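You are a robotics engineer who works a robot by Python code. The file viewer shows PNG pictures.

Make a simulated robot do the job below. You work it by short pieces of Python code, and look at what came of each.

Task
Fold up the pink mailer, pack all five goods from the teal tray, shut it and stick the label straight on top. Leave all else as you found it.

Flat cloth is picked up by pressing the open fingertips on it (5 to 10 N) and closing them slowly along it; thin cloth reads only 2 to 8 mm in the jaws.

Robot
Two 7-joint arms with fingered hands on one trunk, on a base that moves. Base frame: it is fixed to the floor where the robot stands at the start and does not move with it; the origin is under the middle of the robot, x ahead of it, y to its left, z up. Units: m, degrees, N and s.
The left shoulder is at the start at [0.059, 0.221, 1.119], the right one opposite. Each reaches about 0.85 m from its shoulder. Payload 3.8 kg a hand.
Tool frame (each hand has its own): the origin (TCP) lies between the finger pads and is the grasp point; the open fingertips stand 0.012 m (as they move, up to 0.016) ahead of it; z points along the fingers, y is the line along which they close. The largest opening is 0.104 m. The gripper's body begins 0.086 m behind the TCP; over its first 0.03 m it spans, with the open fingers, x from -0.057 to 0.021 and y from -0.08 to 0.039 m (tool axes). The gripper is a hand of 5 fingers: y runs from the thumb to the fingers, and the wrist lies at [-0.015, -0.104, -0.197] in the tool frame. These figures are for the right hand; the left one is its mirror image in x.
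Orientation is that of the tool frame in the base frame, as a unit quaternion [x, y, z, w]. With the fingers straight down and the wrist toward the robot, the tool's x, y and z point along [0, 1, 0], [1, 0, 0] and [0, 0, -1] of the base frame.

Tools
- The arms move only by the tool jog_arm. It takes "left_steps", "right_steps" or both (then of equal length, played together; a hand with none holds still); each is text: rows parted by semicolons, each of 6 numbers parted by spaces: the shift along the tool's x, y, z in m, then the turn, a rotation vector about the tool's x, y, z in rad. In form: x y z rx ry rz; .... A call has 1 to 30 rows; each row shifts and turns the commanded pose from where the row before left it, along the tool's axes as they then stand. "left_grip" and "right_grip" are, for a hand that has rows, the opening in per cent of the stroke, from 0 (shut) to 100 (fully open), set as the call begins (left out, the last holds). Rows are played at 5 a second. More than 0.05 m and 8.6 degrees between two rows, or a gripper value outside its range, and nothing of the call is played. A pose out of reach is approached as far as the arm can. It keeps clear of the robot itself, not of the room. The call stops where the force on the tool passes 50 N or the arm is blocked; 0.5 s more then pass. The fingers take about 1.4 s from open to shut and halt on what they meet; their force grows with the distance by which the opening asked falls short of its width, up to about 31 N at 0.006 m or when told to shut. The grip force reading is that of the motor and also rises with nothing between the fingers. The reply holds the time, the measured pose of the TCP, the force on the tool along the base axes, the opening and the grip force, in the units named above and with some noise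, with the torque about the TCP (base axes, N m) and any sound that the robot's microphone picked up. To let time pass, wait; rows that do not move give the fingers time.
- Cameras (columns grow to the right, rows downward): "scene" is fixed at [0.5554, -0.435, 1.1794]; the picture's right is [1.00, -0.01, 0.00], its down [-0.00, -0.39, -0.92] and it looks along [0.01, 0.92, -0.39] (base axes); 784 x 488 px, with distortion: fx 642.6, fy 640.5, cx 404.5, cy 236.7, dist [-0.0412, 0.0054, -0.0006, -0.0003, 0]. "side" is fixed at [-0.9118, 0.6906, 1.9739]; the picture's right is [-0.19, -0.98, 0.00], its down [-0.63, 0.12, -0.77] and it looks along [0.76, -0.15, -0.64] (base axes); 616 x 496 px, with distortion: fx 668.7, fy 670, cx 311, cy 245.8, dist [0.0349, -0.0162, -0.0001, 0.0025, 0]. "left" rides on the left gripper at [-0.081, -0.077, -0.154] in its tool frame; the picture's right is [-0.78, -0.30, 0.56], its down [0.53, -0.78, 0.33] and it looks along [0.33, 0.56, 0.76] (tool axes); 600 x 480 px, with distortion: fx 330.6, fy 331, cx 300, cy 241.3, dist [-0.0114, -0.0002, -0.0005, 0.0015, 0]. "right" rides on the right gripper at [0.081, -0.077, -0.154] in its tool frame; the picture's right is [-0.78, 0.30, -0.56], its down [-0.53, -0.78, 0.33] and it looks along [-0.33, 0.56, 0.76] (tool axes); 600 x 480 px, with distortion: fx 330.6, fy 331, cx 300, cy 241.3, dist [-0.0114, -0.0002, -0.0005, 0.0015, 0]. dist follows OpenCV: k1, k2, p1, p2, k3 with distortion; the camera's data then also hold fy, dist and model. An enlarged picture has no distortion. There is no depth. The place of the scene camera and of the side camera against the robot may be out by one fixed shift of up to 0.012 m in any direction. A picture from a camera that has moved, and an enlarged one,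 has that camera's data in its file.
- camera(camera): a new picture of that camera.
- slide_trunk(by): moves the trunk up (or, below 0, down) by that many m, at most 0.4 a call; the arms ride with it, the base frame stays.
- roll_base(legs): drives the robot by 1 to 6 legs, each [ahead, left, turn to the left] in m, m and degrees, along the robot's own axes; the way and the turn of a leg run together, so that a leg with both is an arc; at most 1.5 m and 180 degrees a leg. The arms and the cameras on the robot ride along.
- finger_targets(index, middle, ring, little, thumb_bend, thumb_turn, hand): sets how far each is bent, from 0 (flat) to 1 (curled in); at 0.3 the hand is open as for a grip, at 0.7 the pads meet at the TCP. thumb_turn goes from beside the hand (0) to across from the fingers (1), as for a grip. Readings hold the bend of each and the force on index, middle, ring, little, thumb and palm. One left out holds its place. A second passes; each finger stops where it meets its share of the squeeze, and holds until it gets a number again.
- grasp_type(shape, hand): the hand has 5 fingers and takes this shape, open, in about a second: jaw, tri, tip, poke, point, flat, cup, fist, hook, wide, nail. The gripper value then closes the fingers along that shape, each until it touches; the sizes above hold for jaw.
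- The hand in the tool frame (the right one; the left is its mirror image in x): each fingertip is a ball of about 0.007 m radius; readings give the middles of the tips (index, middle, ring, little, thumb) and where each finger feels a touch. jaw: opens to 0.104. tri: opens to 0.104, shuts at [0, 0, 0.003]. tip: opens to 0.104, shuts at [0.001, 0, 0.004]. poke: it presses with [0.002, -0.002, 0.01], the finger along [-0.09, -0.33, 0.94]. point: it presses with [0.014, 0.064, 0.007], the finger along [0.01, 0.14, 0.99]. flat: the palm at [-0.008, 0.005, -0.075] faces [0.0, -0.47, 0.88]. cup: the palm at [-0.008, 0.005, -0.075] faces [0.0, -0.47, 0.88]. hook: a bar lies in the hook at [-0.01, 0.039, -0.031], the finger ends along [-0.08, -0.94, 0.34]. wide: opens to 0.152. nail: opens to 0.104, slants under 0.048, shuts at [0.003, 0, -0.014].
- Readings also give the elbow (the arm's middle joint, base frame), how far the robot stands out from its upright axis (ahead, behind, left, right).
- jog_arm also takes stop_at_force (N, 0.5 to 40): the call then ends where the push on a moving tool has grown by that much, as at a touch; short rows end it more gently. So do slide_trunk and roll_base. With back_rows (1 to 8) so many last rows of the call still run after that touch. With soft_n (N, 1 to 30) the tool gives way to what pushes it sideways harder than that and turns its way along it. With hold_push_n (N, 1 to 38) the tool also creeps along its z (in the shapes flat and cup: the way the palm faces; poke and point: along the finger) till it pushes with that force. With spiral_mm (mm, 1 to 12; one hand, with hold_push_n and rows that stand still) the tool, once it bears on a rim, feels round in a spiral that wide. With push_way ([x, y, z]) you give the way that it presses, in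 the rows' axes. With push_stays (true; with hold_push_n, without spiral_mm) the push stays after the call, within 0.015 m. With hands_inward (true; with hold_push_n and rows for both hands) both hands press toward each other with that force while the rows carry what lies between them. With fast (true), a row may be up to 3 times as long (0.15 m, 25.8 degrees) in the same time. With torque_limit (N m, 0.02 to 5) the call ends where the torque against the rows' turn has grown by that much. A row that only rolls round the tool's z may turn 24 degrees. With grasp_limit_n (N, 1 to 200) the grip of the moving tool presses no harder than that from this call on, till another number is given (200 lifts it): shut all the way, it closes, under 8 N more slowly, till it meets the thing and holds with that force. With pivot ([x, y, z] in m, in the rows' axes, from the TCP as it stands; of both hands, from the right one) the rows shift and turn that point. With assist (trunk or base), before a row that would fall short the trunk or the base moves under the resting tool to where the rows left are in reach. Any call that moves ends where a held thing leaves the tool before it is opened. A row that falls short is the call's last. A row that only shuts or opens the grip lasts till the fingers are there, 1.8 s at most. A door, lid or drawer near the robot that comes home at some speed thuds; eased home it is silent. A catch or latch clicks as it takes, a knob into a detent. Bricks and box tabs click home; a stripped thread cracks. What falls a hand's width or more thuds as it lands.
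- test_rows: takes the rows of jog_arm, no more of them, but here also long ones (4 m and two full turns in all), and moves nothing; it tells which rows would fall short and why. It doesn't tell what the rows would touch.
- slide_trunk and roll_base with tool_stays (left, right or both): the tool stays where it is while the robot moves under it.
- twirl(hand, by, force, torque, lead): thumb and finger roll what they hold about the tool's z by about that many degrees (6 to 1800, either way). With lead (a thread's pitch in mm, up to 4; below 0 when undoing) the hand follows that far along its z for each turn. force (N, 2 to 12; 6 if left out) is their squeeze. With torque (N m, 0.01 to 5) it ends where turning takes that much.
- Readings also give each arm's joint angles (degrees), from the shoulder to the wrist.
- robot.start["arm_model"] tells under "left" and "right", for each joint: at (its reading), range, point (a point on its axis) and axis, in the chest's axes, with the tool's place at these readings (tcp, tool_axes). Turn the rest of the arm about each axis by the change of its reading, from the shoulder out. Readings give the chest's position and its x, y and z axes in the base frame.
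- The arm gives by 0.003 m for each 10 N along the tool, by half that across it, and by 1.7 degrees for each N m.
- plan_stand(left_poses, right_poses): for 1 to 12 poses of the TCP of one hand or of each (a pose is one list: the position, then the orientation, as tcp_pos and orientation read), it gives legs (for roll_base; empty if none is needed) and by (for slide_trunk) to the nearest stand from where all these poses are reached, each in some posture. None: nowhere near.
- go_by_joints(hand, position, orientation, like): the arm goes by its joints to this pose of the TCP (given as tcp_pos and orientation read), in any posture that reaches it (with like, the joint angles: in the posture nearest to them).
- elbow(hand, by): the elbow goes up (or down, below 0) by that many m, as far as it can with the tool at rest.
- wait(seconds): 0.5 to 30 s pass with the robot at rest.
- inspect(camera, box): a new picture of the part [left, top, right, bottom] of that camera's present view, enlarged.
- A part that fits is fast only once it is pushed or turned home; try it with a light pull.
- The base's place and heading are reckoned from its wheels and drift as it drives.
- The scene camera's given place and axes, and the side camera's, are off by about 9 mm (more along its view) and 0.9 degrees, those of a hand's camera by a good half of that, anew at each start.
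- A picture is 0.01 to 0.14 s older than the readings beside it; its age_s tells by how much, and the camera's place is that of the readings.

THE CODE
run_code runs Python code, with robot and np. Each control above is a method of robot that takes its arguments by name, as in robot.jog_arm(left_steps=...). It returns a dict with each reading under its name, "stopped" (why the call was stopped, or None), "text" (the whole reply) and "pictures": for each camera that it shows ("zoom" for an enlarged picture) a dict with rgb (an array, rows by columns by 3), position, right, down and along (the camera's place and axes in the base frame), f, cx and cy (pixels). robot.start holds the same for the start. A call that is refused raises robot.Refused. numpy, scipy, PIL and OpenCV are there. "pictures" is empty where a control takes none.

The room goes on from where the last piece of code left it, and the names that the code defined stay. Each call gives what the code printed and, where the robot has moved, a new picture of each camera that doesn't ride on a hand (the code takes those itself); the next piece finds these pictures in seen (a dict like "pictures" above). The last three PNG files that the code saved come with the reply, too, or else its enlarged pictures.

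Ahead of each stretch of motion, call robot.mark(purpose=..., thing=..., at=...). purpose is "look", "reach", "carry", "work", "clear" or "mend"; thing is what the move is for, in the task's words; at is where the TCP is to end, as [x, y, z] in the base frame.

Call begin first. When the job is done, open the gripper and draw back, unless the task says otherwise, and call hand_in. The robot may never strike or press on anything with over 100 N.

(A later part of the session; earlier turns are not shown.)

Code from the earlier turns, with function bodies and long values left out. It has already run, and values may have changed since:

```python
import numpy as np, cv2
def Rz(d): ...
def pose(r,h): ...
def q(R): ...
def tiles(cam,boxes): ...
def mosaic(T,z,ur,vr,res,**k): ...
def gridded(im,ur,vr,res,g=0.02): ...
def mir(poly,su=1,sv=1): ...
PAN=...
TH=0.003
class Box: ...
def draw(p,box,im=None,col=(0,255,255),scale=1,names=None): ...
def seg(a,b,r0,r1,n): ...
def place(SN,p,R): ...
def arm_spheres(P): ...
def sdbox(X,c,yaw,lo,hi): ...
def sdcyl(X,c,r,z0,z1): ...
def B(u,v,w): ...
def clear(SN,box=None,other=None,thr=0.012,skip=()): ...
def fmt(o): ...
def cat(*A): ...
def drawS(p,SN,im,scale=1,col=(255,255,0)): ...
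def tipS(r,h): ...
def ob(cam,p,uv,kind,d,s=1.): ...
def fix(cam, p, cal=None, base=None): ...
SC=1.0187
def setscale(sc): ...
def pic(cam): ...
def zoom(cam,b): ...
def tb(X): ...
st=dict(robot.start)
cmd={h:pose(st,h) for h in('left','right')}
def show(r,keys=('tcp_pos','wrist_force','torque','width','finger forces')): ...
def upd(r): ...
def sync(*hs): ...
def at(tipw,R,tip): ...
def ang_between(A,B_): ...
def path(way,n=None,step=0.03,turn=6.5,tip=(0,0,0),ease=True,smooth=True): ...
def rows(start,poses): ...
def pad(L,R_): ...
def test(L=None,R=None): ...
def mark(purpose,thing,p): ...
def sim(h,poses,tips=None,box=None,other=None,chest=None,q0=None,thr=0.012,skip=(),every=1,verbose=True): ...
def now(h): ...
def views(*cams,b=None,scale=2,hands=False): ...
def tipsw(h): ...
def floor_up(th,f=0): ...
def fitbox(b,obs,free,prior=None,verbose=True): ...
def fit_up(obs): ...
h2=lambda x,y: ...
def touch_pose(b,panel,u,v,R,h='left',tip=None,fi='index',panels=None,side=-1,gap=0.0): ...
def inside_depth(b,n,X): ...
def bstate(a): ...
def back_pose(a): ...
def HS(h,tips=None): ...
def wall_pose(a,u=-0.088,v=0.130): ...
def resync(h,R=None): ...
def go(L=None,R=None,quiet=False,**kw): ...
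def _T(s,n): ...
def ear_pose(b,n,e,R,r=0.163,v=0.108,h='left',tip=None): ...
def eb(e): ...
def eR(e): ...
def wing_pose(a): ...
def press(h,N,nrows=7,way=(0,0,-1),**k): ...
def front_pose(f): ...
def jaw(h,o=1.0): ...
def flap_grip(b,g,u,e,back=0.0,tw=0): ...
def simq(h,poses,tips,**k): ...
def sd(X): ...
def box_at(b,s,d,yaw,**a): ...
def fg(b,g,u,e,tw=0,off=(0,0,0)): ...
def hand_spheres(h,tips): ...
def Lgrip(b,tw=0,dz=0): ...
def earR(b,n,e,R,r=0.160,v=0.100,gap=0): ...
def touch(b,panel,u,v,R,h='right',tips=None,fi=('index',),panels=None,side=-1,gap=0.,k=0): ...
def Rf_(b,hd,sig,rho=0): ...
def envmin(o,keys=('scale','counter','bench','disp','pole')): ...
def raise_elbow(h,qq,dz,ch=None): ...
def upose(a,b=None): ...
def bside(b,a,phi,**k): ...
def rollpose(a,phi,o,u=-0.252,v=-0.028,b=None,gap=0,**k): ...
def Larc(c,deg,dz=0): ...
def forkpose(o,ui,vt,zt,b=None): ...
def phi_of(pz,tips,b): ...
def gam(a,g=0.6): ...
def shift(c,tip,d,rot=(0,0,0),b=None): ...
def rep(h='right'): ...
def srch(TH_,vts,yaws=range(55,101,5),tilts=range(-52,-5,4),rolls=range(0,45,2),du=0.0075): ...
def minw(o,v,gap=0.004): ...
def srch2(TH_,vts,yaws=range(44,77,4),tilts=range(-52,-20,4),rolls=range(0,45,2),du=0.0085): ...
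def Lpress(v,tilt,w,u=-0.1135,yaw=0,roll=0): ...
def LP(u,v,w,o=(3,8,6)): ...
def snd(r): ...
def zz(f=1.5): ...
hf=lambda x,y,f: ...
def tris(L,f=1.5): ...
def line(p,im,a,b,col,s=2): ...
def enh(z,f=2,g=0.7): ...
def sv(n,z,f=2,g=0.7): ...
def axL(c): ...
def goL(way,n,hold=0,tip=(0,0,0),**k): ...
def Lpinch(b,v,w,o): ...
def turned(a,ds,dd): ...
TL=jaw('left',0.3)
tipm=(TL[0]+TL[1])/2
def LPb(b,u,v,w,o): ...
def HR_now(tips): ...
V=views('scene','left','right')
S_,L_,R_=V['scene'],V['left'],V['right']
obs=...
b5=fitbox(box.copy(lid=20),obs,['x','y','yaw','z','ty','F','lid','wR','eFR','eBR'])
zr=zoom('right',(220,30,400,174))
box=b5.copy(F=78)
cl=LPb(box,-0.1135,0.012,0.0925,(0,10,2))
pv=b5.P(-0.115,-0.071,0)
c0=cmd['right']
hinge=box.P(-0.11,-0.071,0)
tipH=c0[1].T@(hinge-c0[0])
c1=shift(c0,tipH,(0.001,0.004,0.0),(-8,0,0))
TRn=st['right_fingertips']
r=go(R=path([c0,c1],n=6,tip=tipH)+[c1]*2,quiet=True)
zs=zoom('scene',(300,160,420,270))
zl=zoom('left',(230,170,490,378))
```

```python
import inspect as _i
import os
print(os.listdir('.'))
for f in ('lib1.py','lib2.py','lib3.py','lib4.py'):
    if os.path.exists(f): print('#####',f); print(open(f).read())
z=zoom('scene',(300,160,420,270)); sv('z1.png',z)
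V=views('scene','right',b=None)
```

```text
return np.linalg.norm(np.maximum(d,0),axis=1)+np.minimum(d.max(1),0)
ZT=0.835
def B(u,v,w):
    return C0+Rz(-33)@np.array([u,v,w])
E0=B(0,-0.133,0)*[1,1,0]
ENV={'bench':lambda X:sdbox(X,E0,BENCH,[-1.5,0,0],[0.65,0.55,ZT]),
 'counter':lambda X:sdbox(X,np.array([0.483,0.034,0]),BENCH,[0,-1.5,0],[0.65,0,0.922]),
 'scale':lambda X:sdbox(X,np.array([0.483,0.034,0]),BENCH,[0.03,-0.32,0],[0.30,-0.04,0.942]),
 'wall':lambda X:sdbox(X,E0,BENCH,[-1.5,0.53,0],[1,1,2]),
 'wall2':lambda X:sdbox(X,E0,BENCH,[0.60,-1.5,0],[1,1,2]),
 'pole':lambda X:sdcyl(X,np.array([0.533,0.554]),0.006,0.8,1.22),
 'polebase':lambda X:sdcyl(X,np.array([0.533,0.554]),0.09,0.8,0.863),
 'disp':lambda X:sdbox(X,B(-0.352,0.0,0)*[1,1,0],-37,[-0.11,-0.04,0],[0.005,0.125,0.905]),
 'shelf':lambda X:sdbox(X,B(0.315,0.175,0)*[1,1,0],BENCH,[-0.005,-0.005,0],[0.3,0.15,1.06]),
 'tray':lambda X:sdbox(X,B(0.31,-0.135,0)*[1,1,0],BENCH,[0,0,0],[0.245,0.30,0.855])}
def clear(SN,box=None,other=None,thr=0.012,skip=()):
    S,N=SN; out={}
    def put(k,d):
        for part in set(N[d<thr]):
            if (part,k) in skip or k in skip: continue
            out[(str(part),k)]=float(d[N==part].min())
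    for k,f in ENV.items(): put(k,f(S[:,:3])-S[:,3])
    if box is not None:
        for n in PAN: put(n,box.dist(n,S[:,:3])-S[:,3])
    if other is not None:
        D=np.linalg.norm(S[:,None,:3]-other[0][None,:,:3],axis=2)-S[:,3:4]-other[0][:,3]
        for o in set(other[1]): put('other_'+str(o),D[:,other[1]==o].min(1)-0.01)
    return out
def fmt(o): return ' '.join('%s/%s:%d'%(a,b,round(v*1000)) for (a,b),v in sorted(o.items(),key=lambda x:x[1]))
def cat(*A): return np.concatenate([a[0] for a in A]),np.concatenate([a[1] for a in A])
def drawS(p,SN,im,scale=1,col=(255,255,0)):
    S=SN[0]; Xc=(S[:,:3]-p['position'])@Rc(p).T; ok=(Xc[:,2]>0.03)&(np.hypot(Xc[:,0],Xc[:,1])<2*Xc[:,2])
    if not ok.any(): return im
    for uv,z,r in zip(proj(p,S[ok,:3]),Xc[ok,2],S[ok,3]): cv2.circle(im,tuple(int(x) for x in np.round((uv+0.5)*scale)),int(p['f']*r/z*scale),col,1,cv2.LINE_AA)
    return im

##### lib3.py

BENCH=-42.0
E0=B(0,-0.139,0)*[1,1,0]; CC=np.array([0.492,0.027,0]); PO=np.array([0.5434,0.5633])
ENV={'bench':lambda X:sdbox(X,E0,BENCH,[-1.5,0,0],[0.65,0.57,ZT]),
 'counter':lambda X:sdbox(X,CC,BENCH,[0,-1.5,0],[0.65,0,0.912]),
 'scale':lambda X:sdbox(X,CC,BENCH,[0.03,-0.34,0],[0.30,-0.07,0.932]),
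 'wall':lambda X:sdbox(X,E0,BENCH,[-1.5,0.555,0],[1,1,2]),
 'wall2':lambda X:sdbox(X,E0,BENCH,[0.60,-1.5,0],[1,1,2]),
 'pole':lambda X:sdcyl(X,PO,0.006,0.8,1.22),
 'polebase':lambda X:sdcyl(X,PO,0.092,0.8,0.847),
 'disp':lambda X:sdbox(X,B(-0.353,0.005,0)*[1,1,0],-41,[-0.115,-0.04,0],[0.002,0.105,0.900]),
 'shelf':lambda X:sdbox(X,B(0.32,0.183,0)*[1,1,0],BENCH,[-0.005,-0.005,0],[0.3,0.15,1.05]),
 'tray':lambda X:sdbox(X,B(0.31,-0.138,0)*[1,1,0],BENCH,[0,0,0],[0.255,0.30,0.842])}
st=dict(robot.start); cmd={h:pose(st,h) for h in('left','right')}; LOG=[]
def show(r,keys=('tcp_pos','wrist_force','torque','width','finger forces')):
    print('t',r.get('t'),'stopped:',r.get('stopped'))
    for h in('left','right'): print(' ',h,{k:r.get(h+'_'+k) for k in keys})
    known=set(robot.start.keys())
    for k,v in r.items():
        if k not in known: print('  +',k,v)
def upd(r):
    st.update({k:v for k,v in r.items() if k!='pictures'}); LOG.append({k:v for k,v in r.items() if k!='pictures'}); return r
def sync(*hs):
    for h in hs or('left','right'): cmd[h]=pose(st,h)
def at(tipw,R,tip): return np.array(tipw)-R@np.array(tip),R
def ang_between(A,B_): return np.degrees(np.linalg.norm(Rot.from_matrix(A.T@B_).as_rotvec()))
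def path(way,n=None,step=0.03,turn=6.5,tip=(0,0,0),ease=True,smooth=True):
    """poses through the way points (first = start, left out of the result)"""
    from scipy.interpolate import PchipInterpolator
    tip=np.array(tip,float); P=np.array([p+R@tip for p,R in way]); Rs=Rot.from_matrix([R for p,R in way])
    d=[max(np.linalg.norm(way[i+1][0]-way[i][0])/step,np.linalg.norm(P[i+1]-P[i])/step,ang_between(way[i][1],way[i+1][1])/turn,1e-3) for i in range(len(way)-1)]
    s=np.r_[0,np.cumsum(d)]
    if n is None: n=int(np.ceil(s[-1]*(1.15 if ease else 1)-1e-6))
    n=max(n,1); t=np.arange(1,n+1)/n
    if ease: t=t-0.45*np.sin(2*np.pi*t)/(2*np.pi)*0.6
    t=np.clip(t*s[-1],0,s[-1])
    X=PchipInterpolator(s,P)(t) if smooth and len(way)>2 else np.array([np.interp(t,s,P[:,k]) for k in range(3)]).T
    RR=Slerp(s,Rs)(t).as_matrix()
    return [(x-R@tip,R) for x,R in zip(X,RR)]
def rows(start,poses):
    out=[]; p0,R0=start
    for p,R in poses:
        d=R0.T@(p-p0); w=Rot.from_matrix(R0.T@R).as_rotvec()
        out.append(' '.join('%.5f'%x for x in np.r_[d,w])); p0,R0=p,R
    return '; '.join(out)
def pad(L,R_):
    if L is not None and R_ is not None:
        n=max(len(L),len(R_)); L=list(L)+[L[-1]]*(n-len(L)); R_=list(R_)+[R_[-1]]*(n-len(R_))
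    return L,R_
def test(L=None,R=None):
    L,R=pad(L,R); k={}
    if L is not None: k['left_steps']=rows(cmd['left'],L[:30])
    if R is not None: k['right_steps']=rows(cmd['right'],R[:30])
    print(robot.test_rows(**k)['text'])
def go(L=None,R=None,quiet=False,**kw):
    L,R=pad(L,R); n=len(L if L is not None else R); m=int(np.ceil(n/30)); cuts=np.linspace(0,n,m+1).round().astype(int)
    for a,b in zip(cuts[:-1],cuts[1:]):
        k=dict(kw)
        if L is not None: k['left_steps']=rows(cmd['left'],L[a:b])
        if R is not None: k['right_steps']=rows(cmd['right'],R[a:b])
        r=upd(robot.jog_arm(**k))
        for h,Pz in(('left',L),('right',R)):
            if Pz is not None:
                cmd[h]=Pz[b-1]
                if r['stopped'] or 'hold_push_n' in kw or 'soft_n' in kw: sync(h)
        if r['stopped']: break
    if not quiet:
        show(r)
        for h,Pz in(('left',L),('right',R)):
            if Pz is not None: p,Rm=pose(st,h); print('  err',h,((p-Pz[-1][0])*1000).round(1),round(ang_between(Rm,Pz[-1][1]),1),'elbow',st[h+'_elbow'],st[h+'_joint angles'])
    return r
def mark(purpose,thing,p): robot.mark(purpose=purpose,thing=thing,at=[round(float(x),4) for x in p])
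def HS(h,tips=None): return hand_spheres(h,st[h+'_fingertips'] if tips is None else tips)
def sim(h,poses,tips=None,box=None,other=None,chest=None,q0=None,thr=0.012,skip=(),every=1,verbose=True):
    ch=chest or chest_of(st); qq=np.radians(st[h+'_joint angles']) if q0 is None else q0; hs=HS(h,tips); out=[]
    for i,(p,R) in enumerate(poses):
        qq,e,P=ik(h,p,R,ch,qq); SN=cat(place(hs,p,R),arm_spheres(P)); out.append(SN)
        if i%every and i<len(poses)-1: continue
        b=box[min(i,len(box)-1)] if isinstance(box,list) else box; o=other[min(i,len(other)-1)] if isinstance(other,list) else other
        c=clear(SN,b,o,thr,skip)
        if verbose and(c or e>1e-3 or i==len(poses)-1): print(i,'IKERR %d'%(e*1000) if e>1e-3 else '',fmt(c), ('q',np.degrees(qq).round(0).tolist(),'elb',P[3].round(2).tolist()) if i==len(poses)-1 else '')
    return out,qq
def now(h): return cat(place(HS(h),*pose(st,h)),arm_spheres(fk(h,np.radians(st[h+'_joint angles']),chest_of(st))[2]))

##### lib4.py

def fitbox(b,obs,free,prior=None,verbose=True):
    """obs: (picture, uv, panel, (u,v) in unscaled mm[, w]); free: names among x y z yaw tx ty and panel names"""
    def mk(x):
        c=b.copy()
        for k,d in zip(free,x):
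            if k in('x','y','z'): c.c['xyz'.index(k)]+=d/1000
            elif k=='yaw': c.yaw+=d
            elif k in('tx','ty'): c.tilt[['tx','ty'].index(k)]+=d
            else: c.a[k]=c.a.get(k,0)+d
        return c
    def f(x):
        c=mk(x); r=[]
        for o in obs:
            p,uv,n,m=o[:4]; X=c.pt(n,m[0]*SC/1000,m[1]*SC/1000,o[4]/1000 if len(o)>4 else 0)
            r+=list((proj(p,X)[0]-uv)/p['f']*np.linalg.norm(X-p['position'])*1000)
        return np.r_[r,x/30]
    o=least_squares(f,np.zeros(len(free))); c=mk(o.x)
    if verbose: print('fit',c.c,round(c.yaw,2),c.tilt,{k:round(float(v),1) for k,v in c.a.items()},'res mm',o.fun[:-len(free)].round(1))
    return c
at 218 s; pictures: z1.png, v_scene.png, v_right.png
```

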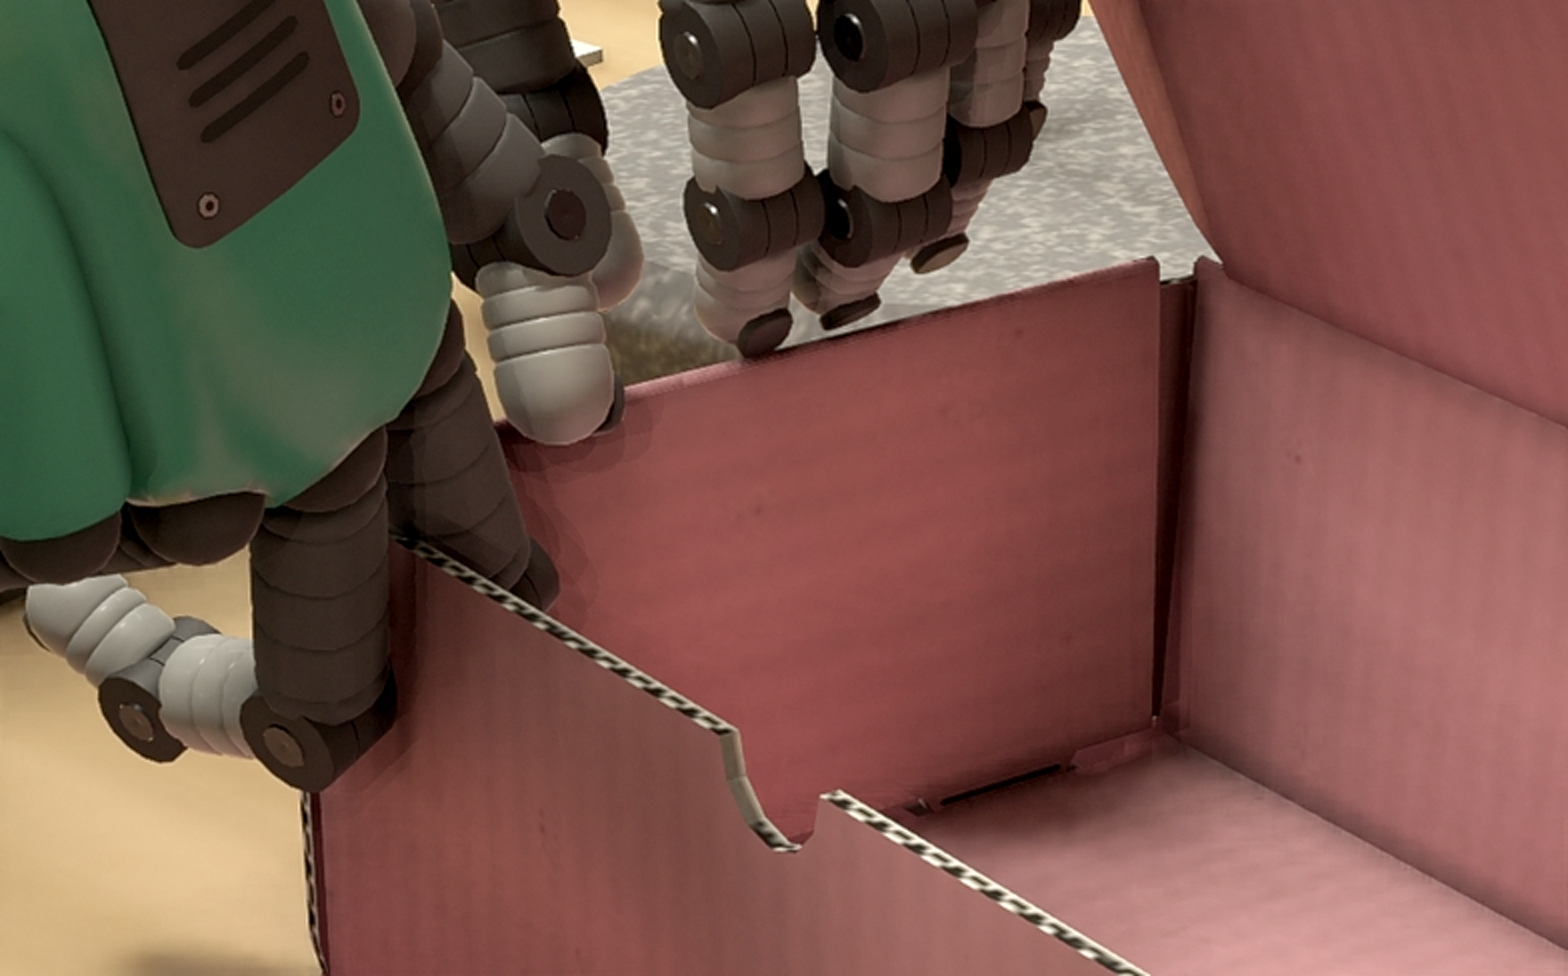

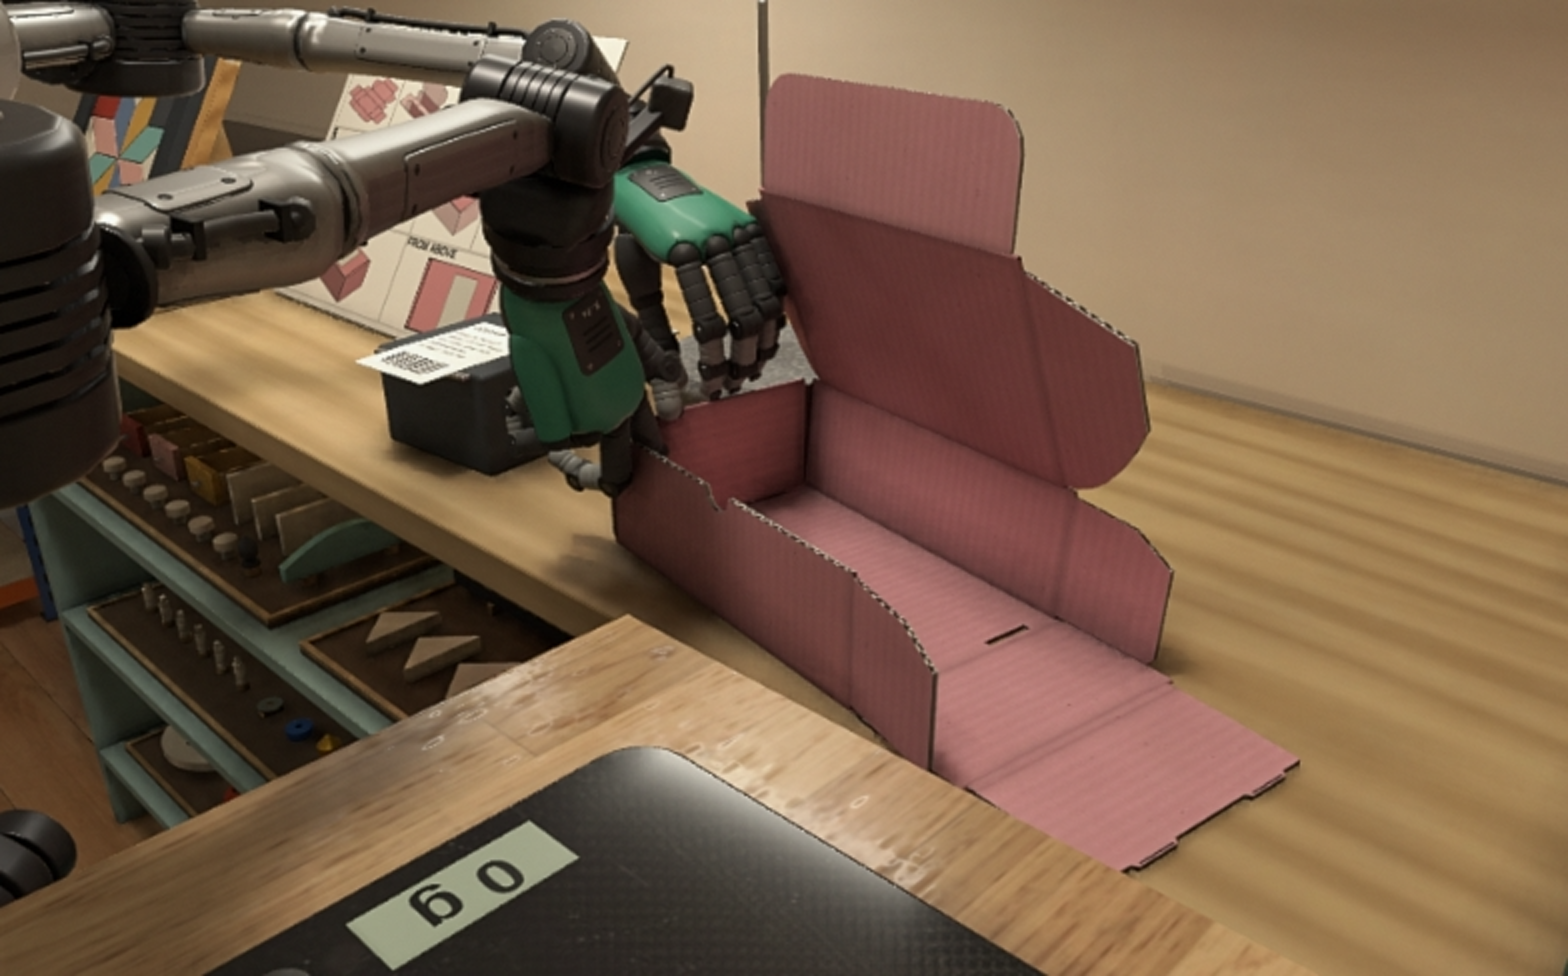

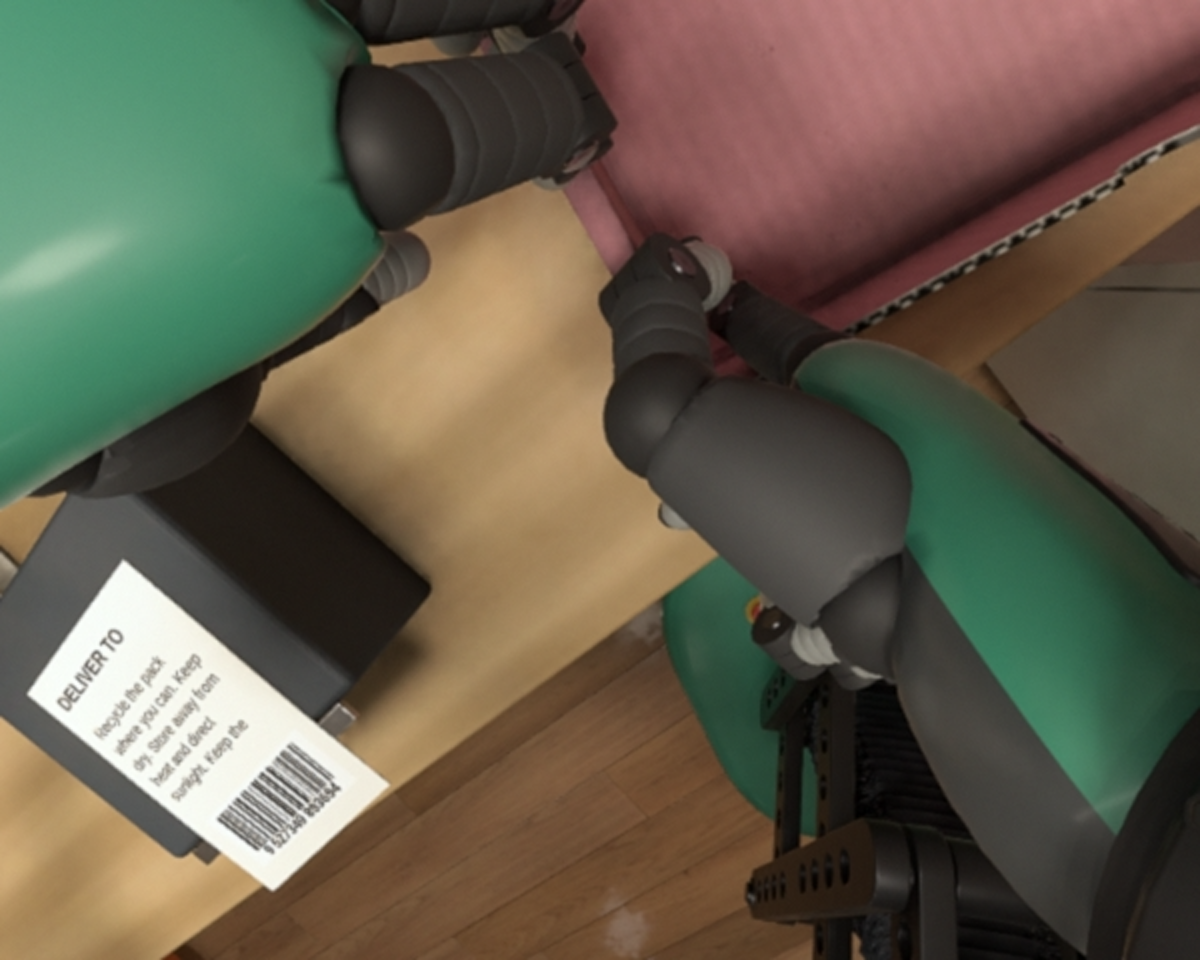

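```python
z=zoom('scene',(360,230,410,262)); sv('z1.png',z,2,0.6)
z=zoom('scene',(475,295,525,327)); sv('z2.png',z,2,0.6)
V=views('left')
```

```text
at 218 s; pictures: z1.png, z2.png, v_left.png
```

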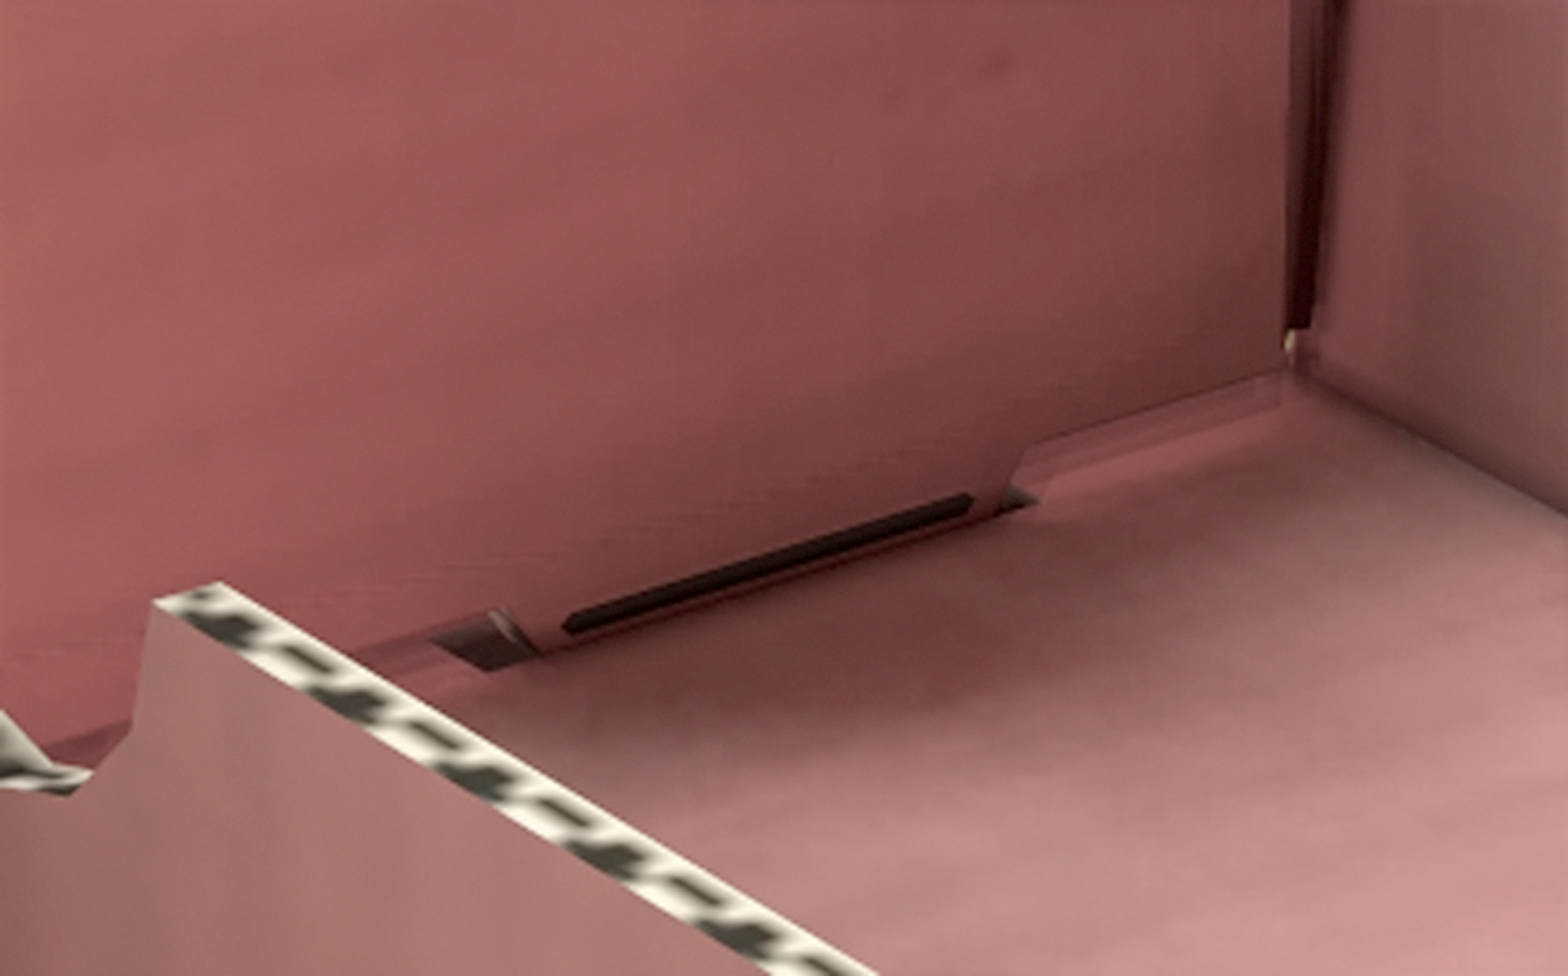

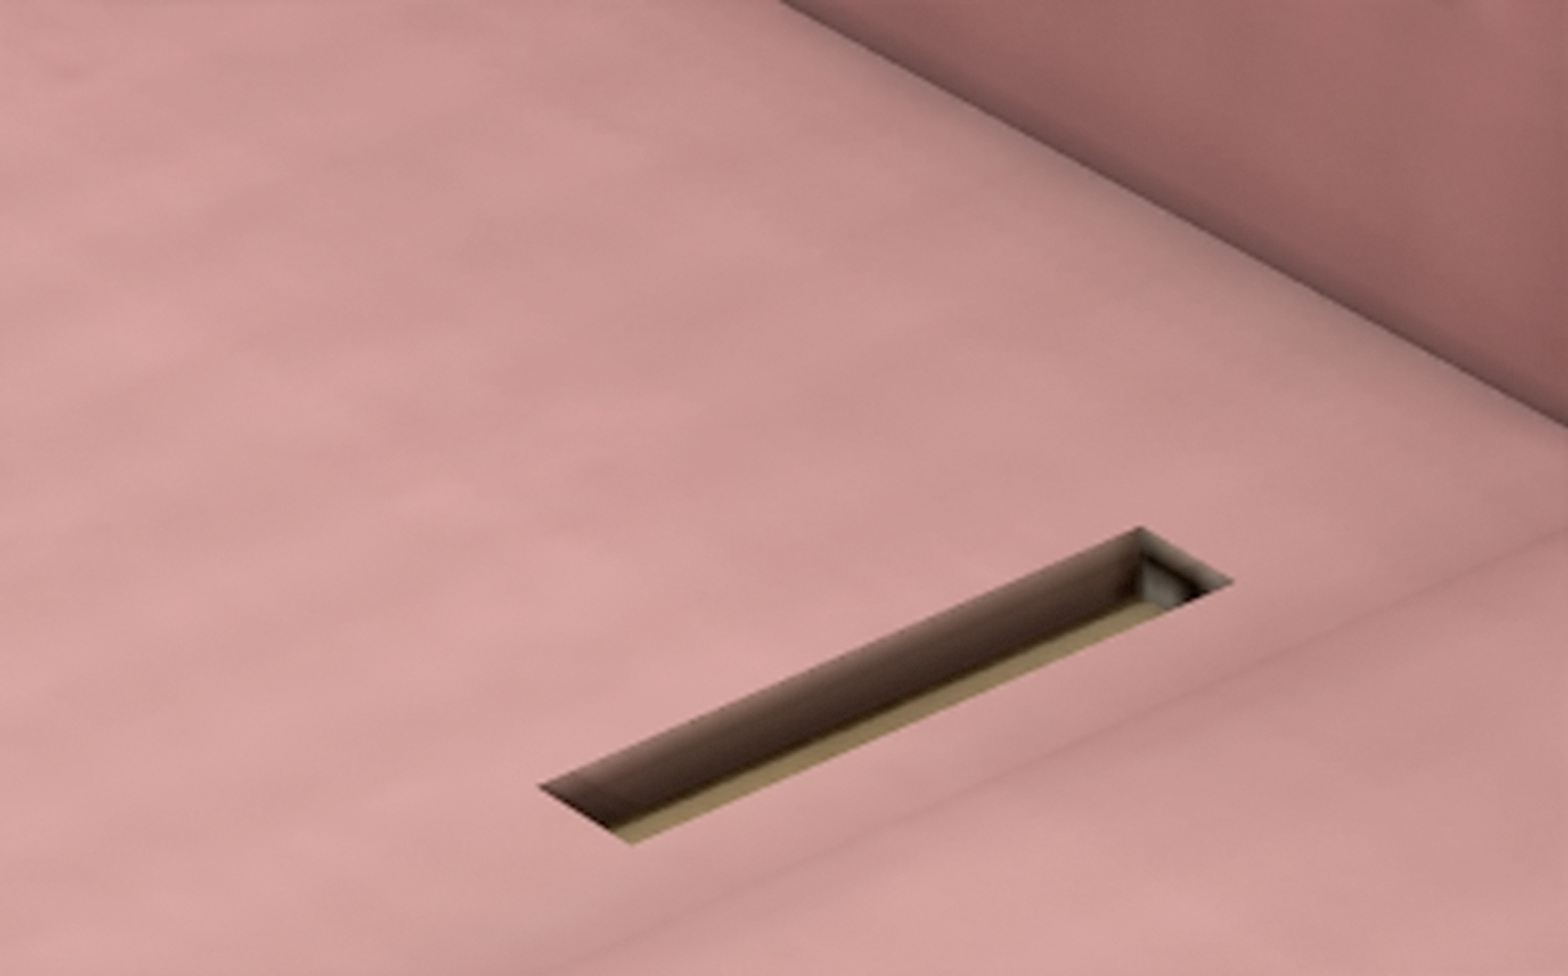

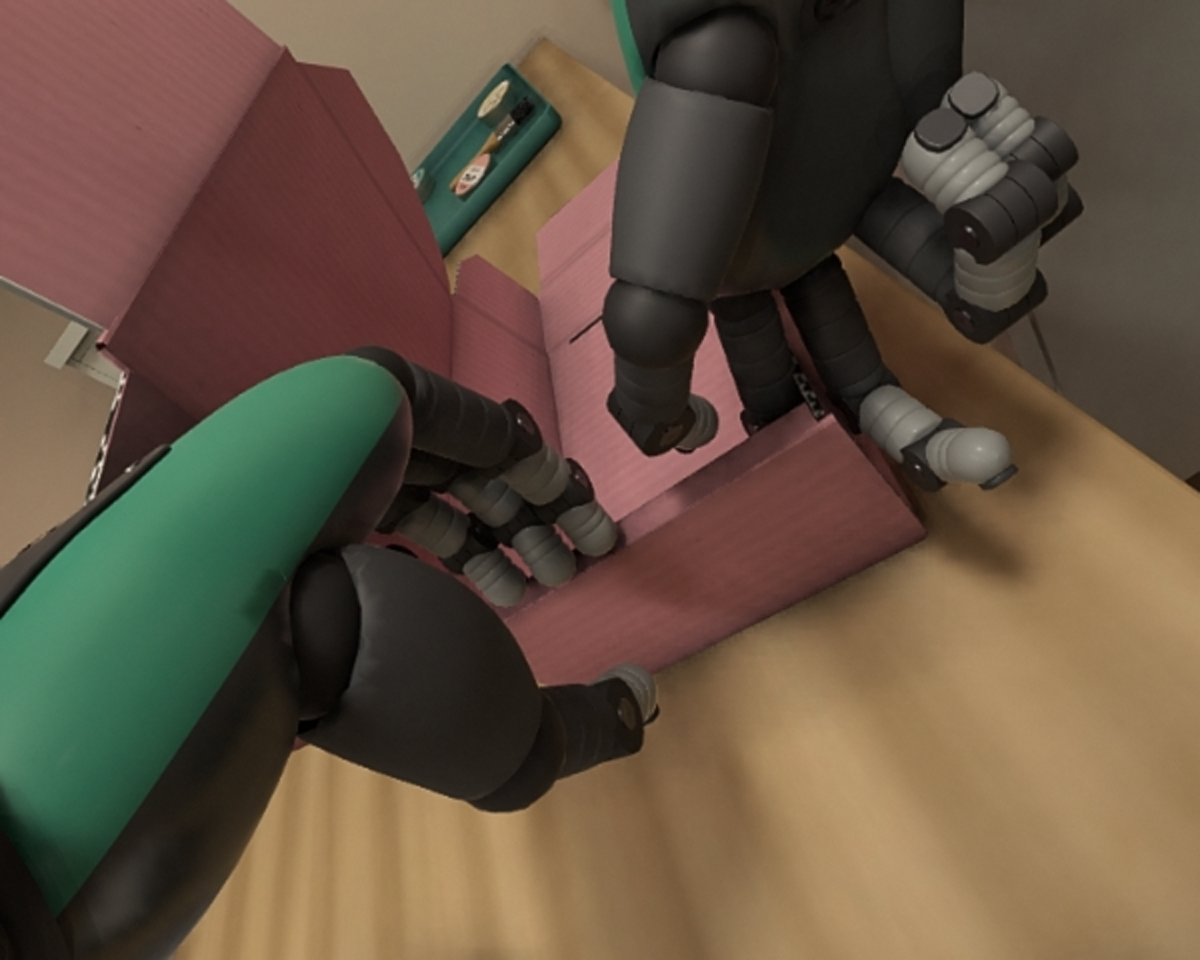

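```python
for k in list(st):
    if k.startswith('stopped in') or 'still pressing' in k: st.pop(k)
mark('work','pink mailer: left inner wall pressed down into its slots',cmd['left'][0])
r=press('left',24,nrows=8,push_stays=True,quiet=True); print(r['text'])
rep('left'); rep('right')
z=zoom('scene',(360,230,410,262)); sv('z1.png',z,1,0.6)
z=zoom('scene',(300,160,420,270)); sv('z2.png',z)
```

```text
t: 219.8
left_tcp_pos: [0.499, 0.34, 0.9062]
left_orientation: [0.936, 0.335, 0.055, 0.091]
left_wrist_force: [-0.1, 5.0, 22.2]
left_mean force: [-0.52, 4.92, 21.73]
left_still pressing with: 24
left_torque: [-0.55, -0.28, 0.09]
left_width: 0.0313
left_grip_force: 0.0
left_shape: jaw
left_bend: [0.58, 0.58, 0.58, 0.58, 0.57, 1.0]
left_finger forces: [22.7, 0.0, 0.1, 0.9, 0.0, 0.0]
left_fingertips: [[-0.0054, 0.0228, 0.004], [0.0115, 0.0233, 0.0042], [0.027, 0.0227, -0.0007], [0.0437, 0.0251, -0.0119], [0.0003, -0.0244, 0.0026]]
left_touch: [[-0.0105, 0.0237, 0.0122], -, -, [0.0544, 0.0278, -0.0652], -]
left_joint angles: [88.2, 89.2, -84.6, 104.4, 123.5, -45.7, -52.5]
left_elbow: [0.0942, 0.513, 1.1146]
right_tcp_pos: [0.3985, 0.2932, 0.9013]
right_orientation: [0.751, 0.462, -0.107, -0.459]
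right_wrist_force: [-2.9, -3.6, -0.9]
right_mean force: [-1.77, -3.48, -0.16]
right_torque: [-0.18, 0.15, -0.35]
right_width: 0.0498
right_grip_force: 3.8
right_shape: fingers
right_bend: [0.0, 0.57, 1.0, 1.0, 1.0, 0.11]
right_finger forces: [3.2, 4.9, 0.1, 0.1, 0.0, 0.0]
right_fingertips: [[0.0158, 0.0945, -0.0228], [-0.0099, 0.0329, -0.0109], [-0.0252, -0.0109, -0.0631], [-0.0357, -0.0098, -0.0673], [0.0378, 0.0481, -0.0619]]
right_touch: [[0.0184, 0.0928, -0.0178], [-0.0025, 0.0662, -0.0419], -, -, -]
right_joint angles: [94.4, -12.7, -88.3, 63.3, -84.0, 70.3, -74.0]
right_elbow: [0.3375, -0.1316, 1.0909]
left joints allow a turn about the tool's z of: [150.0, -120.0]
trunk travel left (down, up): [-0.198, 0.258]
robot x, y, heading: [-0.0022, -0.002, -0.1]
stands out: [0.561, 0.383, 0.57, 0.309]
chest position: [0.0181, -0.0007, 1.1243]
chest axes: [[0.9851, 0.0002, -0.1719], [0.0, 1.0, 0.0009], [0.1719, -0.0009, 0.9851]]
left tip [-0.1177  0.0054  0.0825] F box [-4.3  2.5 21.7] ff [22.7, 0.0, 0.1, 0.9, 0.0, 0.0] touch [-0.0105, 0.0237, 0.0122] Ltq [-0.55, -0.28, 0.09] LF [-4.1  2.9 22.2] snd []
right tip [-0.1043 -0.0451  0.0193] F box [ 1.7 -3.5 -0.2] ff [3.2, 4.9, 0.1, 0.1, 0.0, 0.0] touch [0.0184, 0.0928, -0.0178] Ltq [-0.55, -0.28, 0.09] LF [-4.1  2.9 22.2] snd []
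at 220 s; pictures: scene, side, z1.png, z2.png
```

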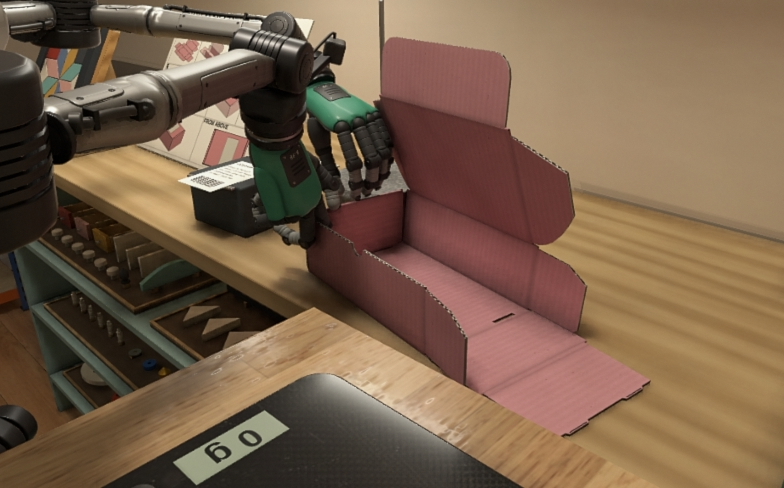

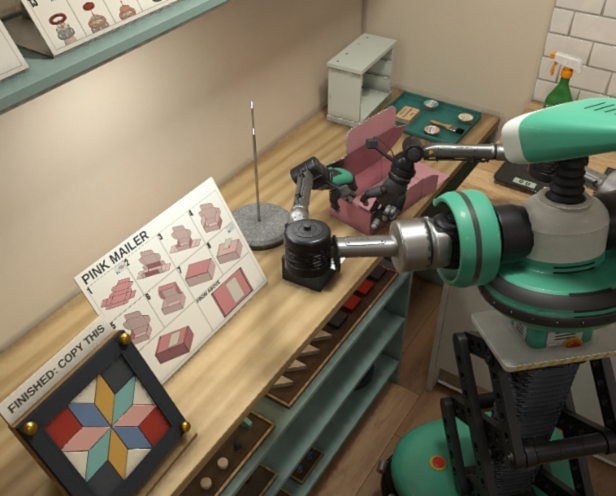

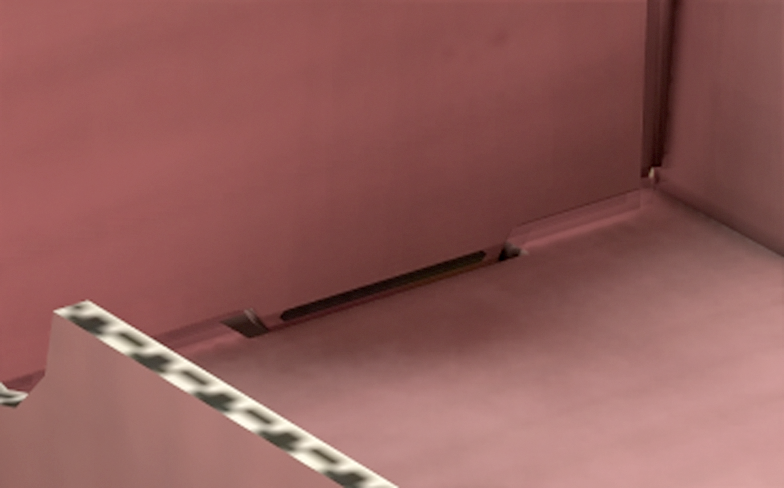

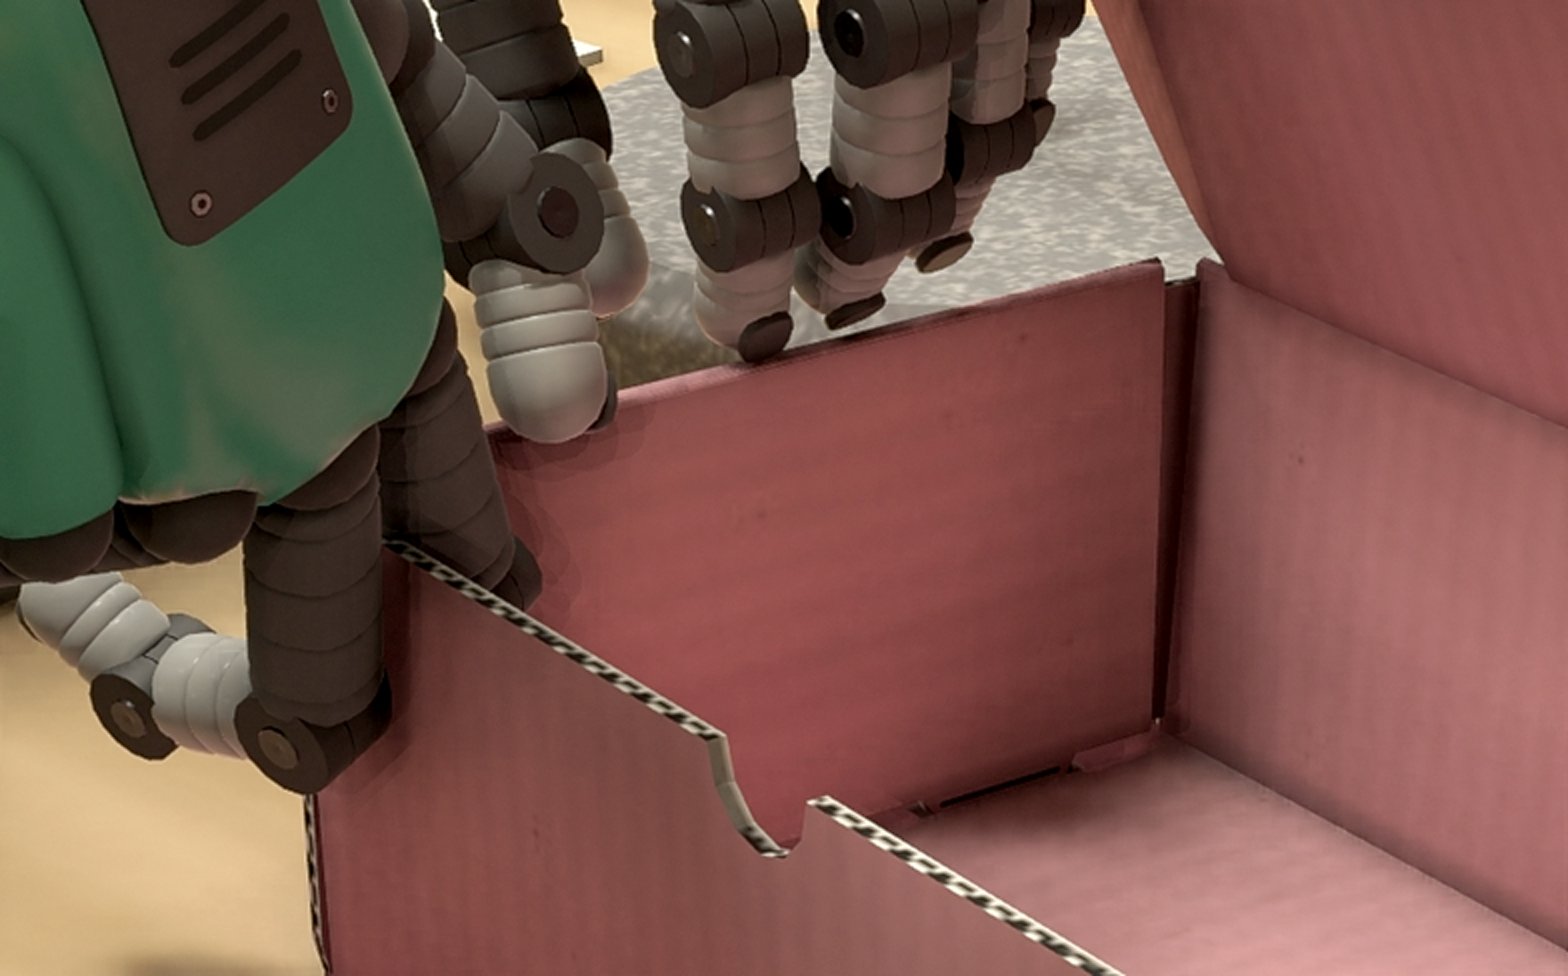

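```python
zl=zoom('left',(240,180,440,340)); sv('z1.png',zl,2,0.6)
zr=zoom('right',(260,60,400,200)); sv('z2.png',zr,2,0.6)
zs=zoom('scene',(370,178,430,215)); sv('z3.png',zs,2,0.6)
for n in ('eFL','oL','sL','iL','F'): print(n,PAN[n])
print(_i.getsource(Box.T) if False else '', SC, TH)
for h in('left','right'):
    p,R=pose(st,h); print(h,[None if t is None else box.inv(p+R@np.array(t)).round(4) for t in st[h+'_touch']])
```

```text
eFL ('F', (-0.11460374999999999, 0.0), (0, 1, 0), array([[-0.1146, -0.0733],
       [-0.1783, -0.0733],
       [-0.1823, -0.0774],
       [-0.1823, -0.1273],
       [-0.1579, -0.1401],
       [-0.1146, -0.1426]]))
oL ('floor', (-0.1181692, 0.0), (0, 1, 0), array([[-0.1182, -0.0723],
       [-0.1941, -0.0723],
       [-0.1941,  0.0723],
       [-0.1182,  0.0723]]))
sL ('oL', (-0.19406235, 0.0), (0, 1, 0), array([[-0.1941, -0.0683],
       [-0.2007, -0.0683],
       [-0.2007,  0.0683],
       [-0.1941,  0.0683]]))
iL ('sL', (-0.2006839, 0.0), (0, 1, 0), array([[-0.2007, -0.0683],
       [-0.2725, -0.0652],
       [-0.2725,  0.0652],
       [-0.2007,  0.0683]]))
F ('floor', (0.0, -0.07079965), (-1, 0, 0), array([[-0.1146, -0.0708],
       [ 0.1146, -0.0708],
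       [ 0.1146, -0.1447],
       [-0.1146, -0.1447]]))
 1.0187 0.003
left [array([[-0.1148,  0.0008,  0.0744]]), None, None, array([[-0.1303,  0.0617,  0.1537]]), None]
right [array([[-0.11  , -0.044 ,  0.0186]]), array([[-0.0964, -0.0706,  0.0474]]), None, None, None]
at 220 s; pictures: z1.png, z2.png, z3.png
```

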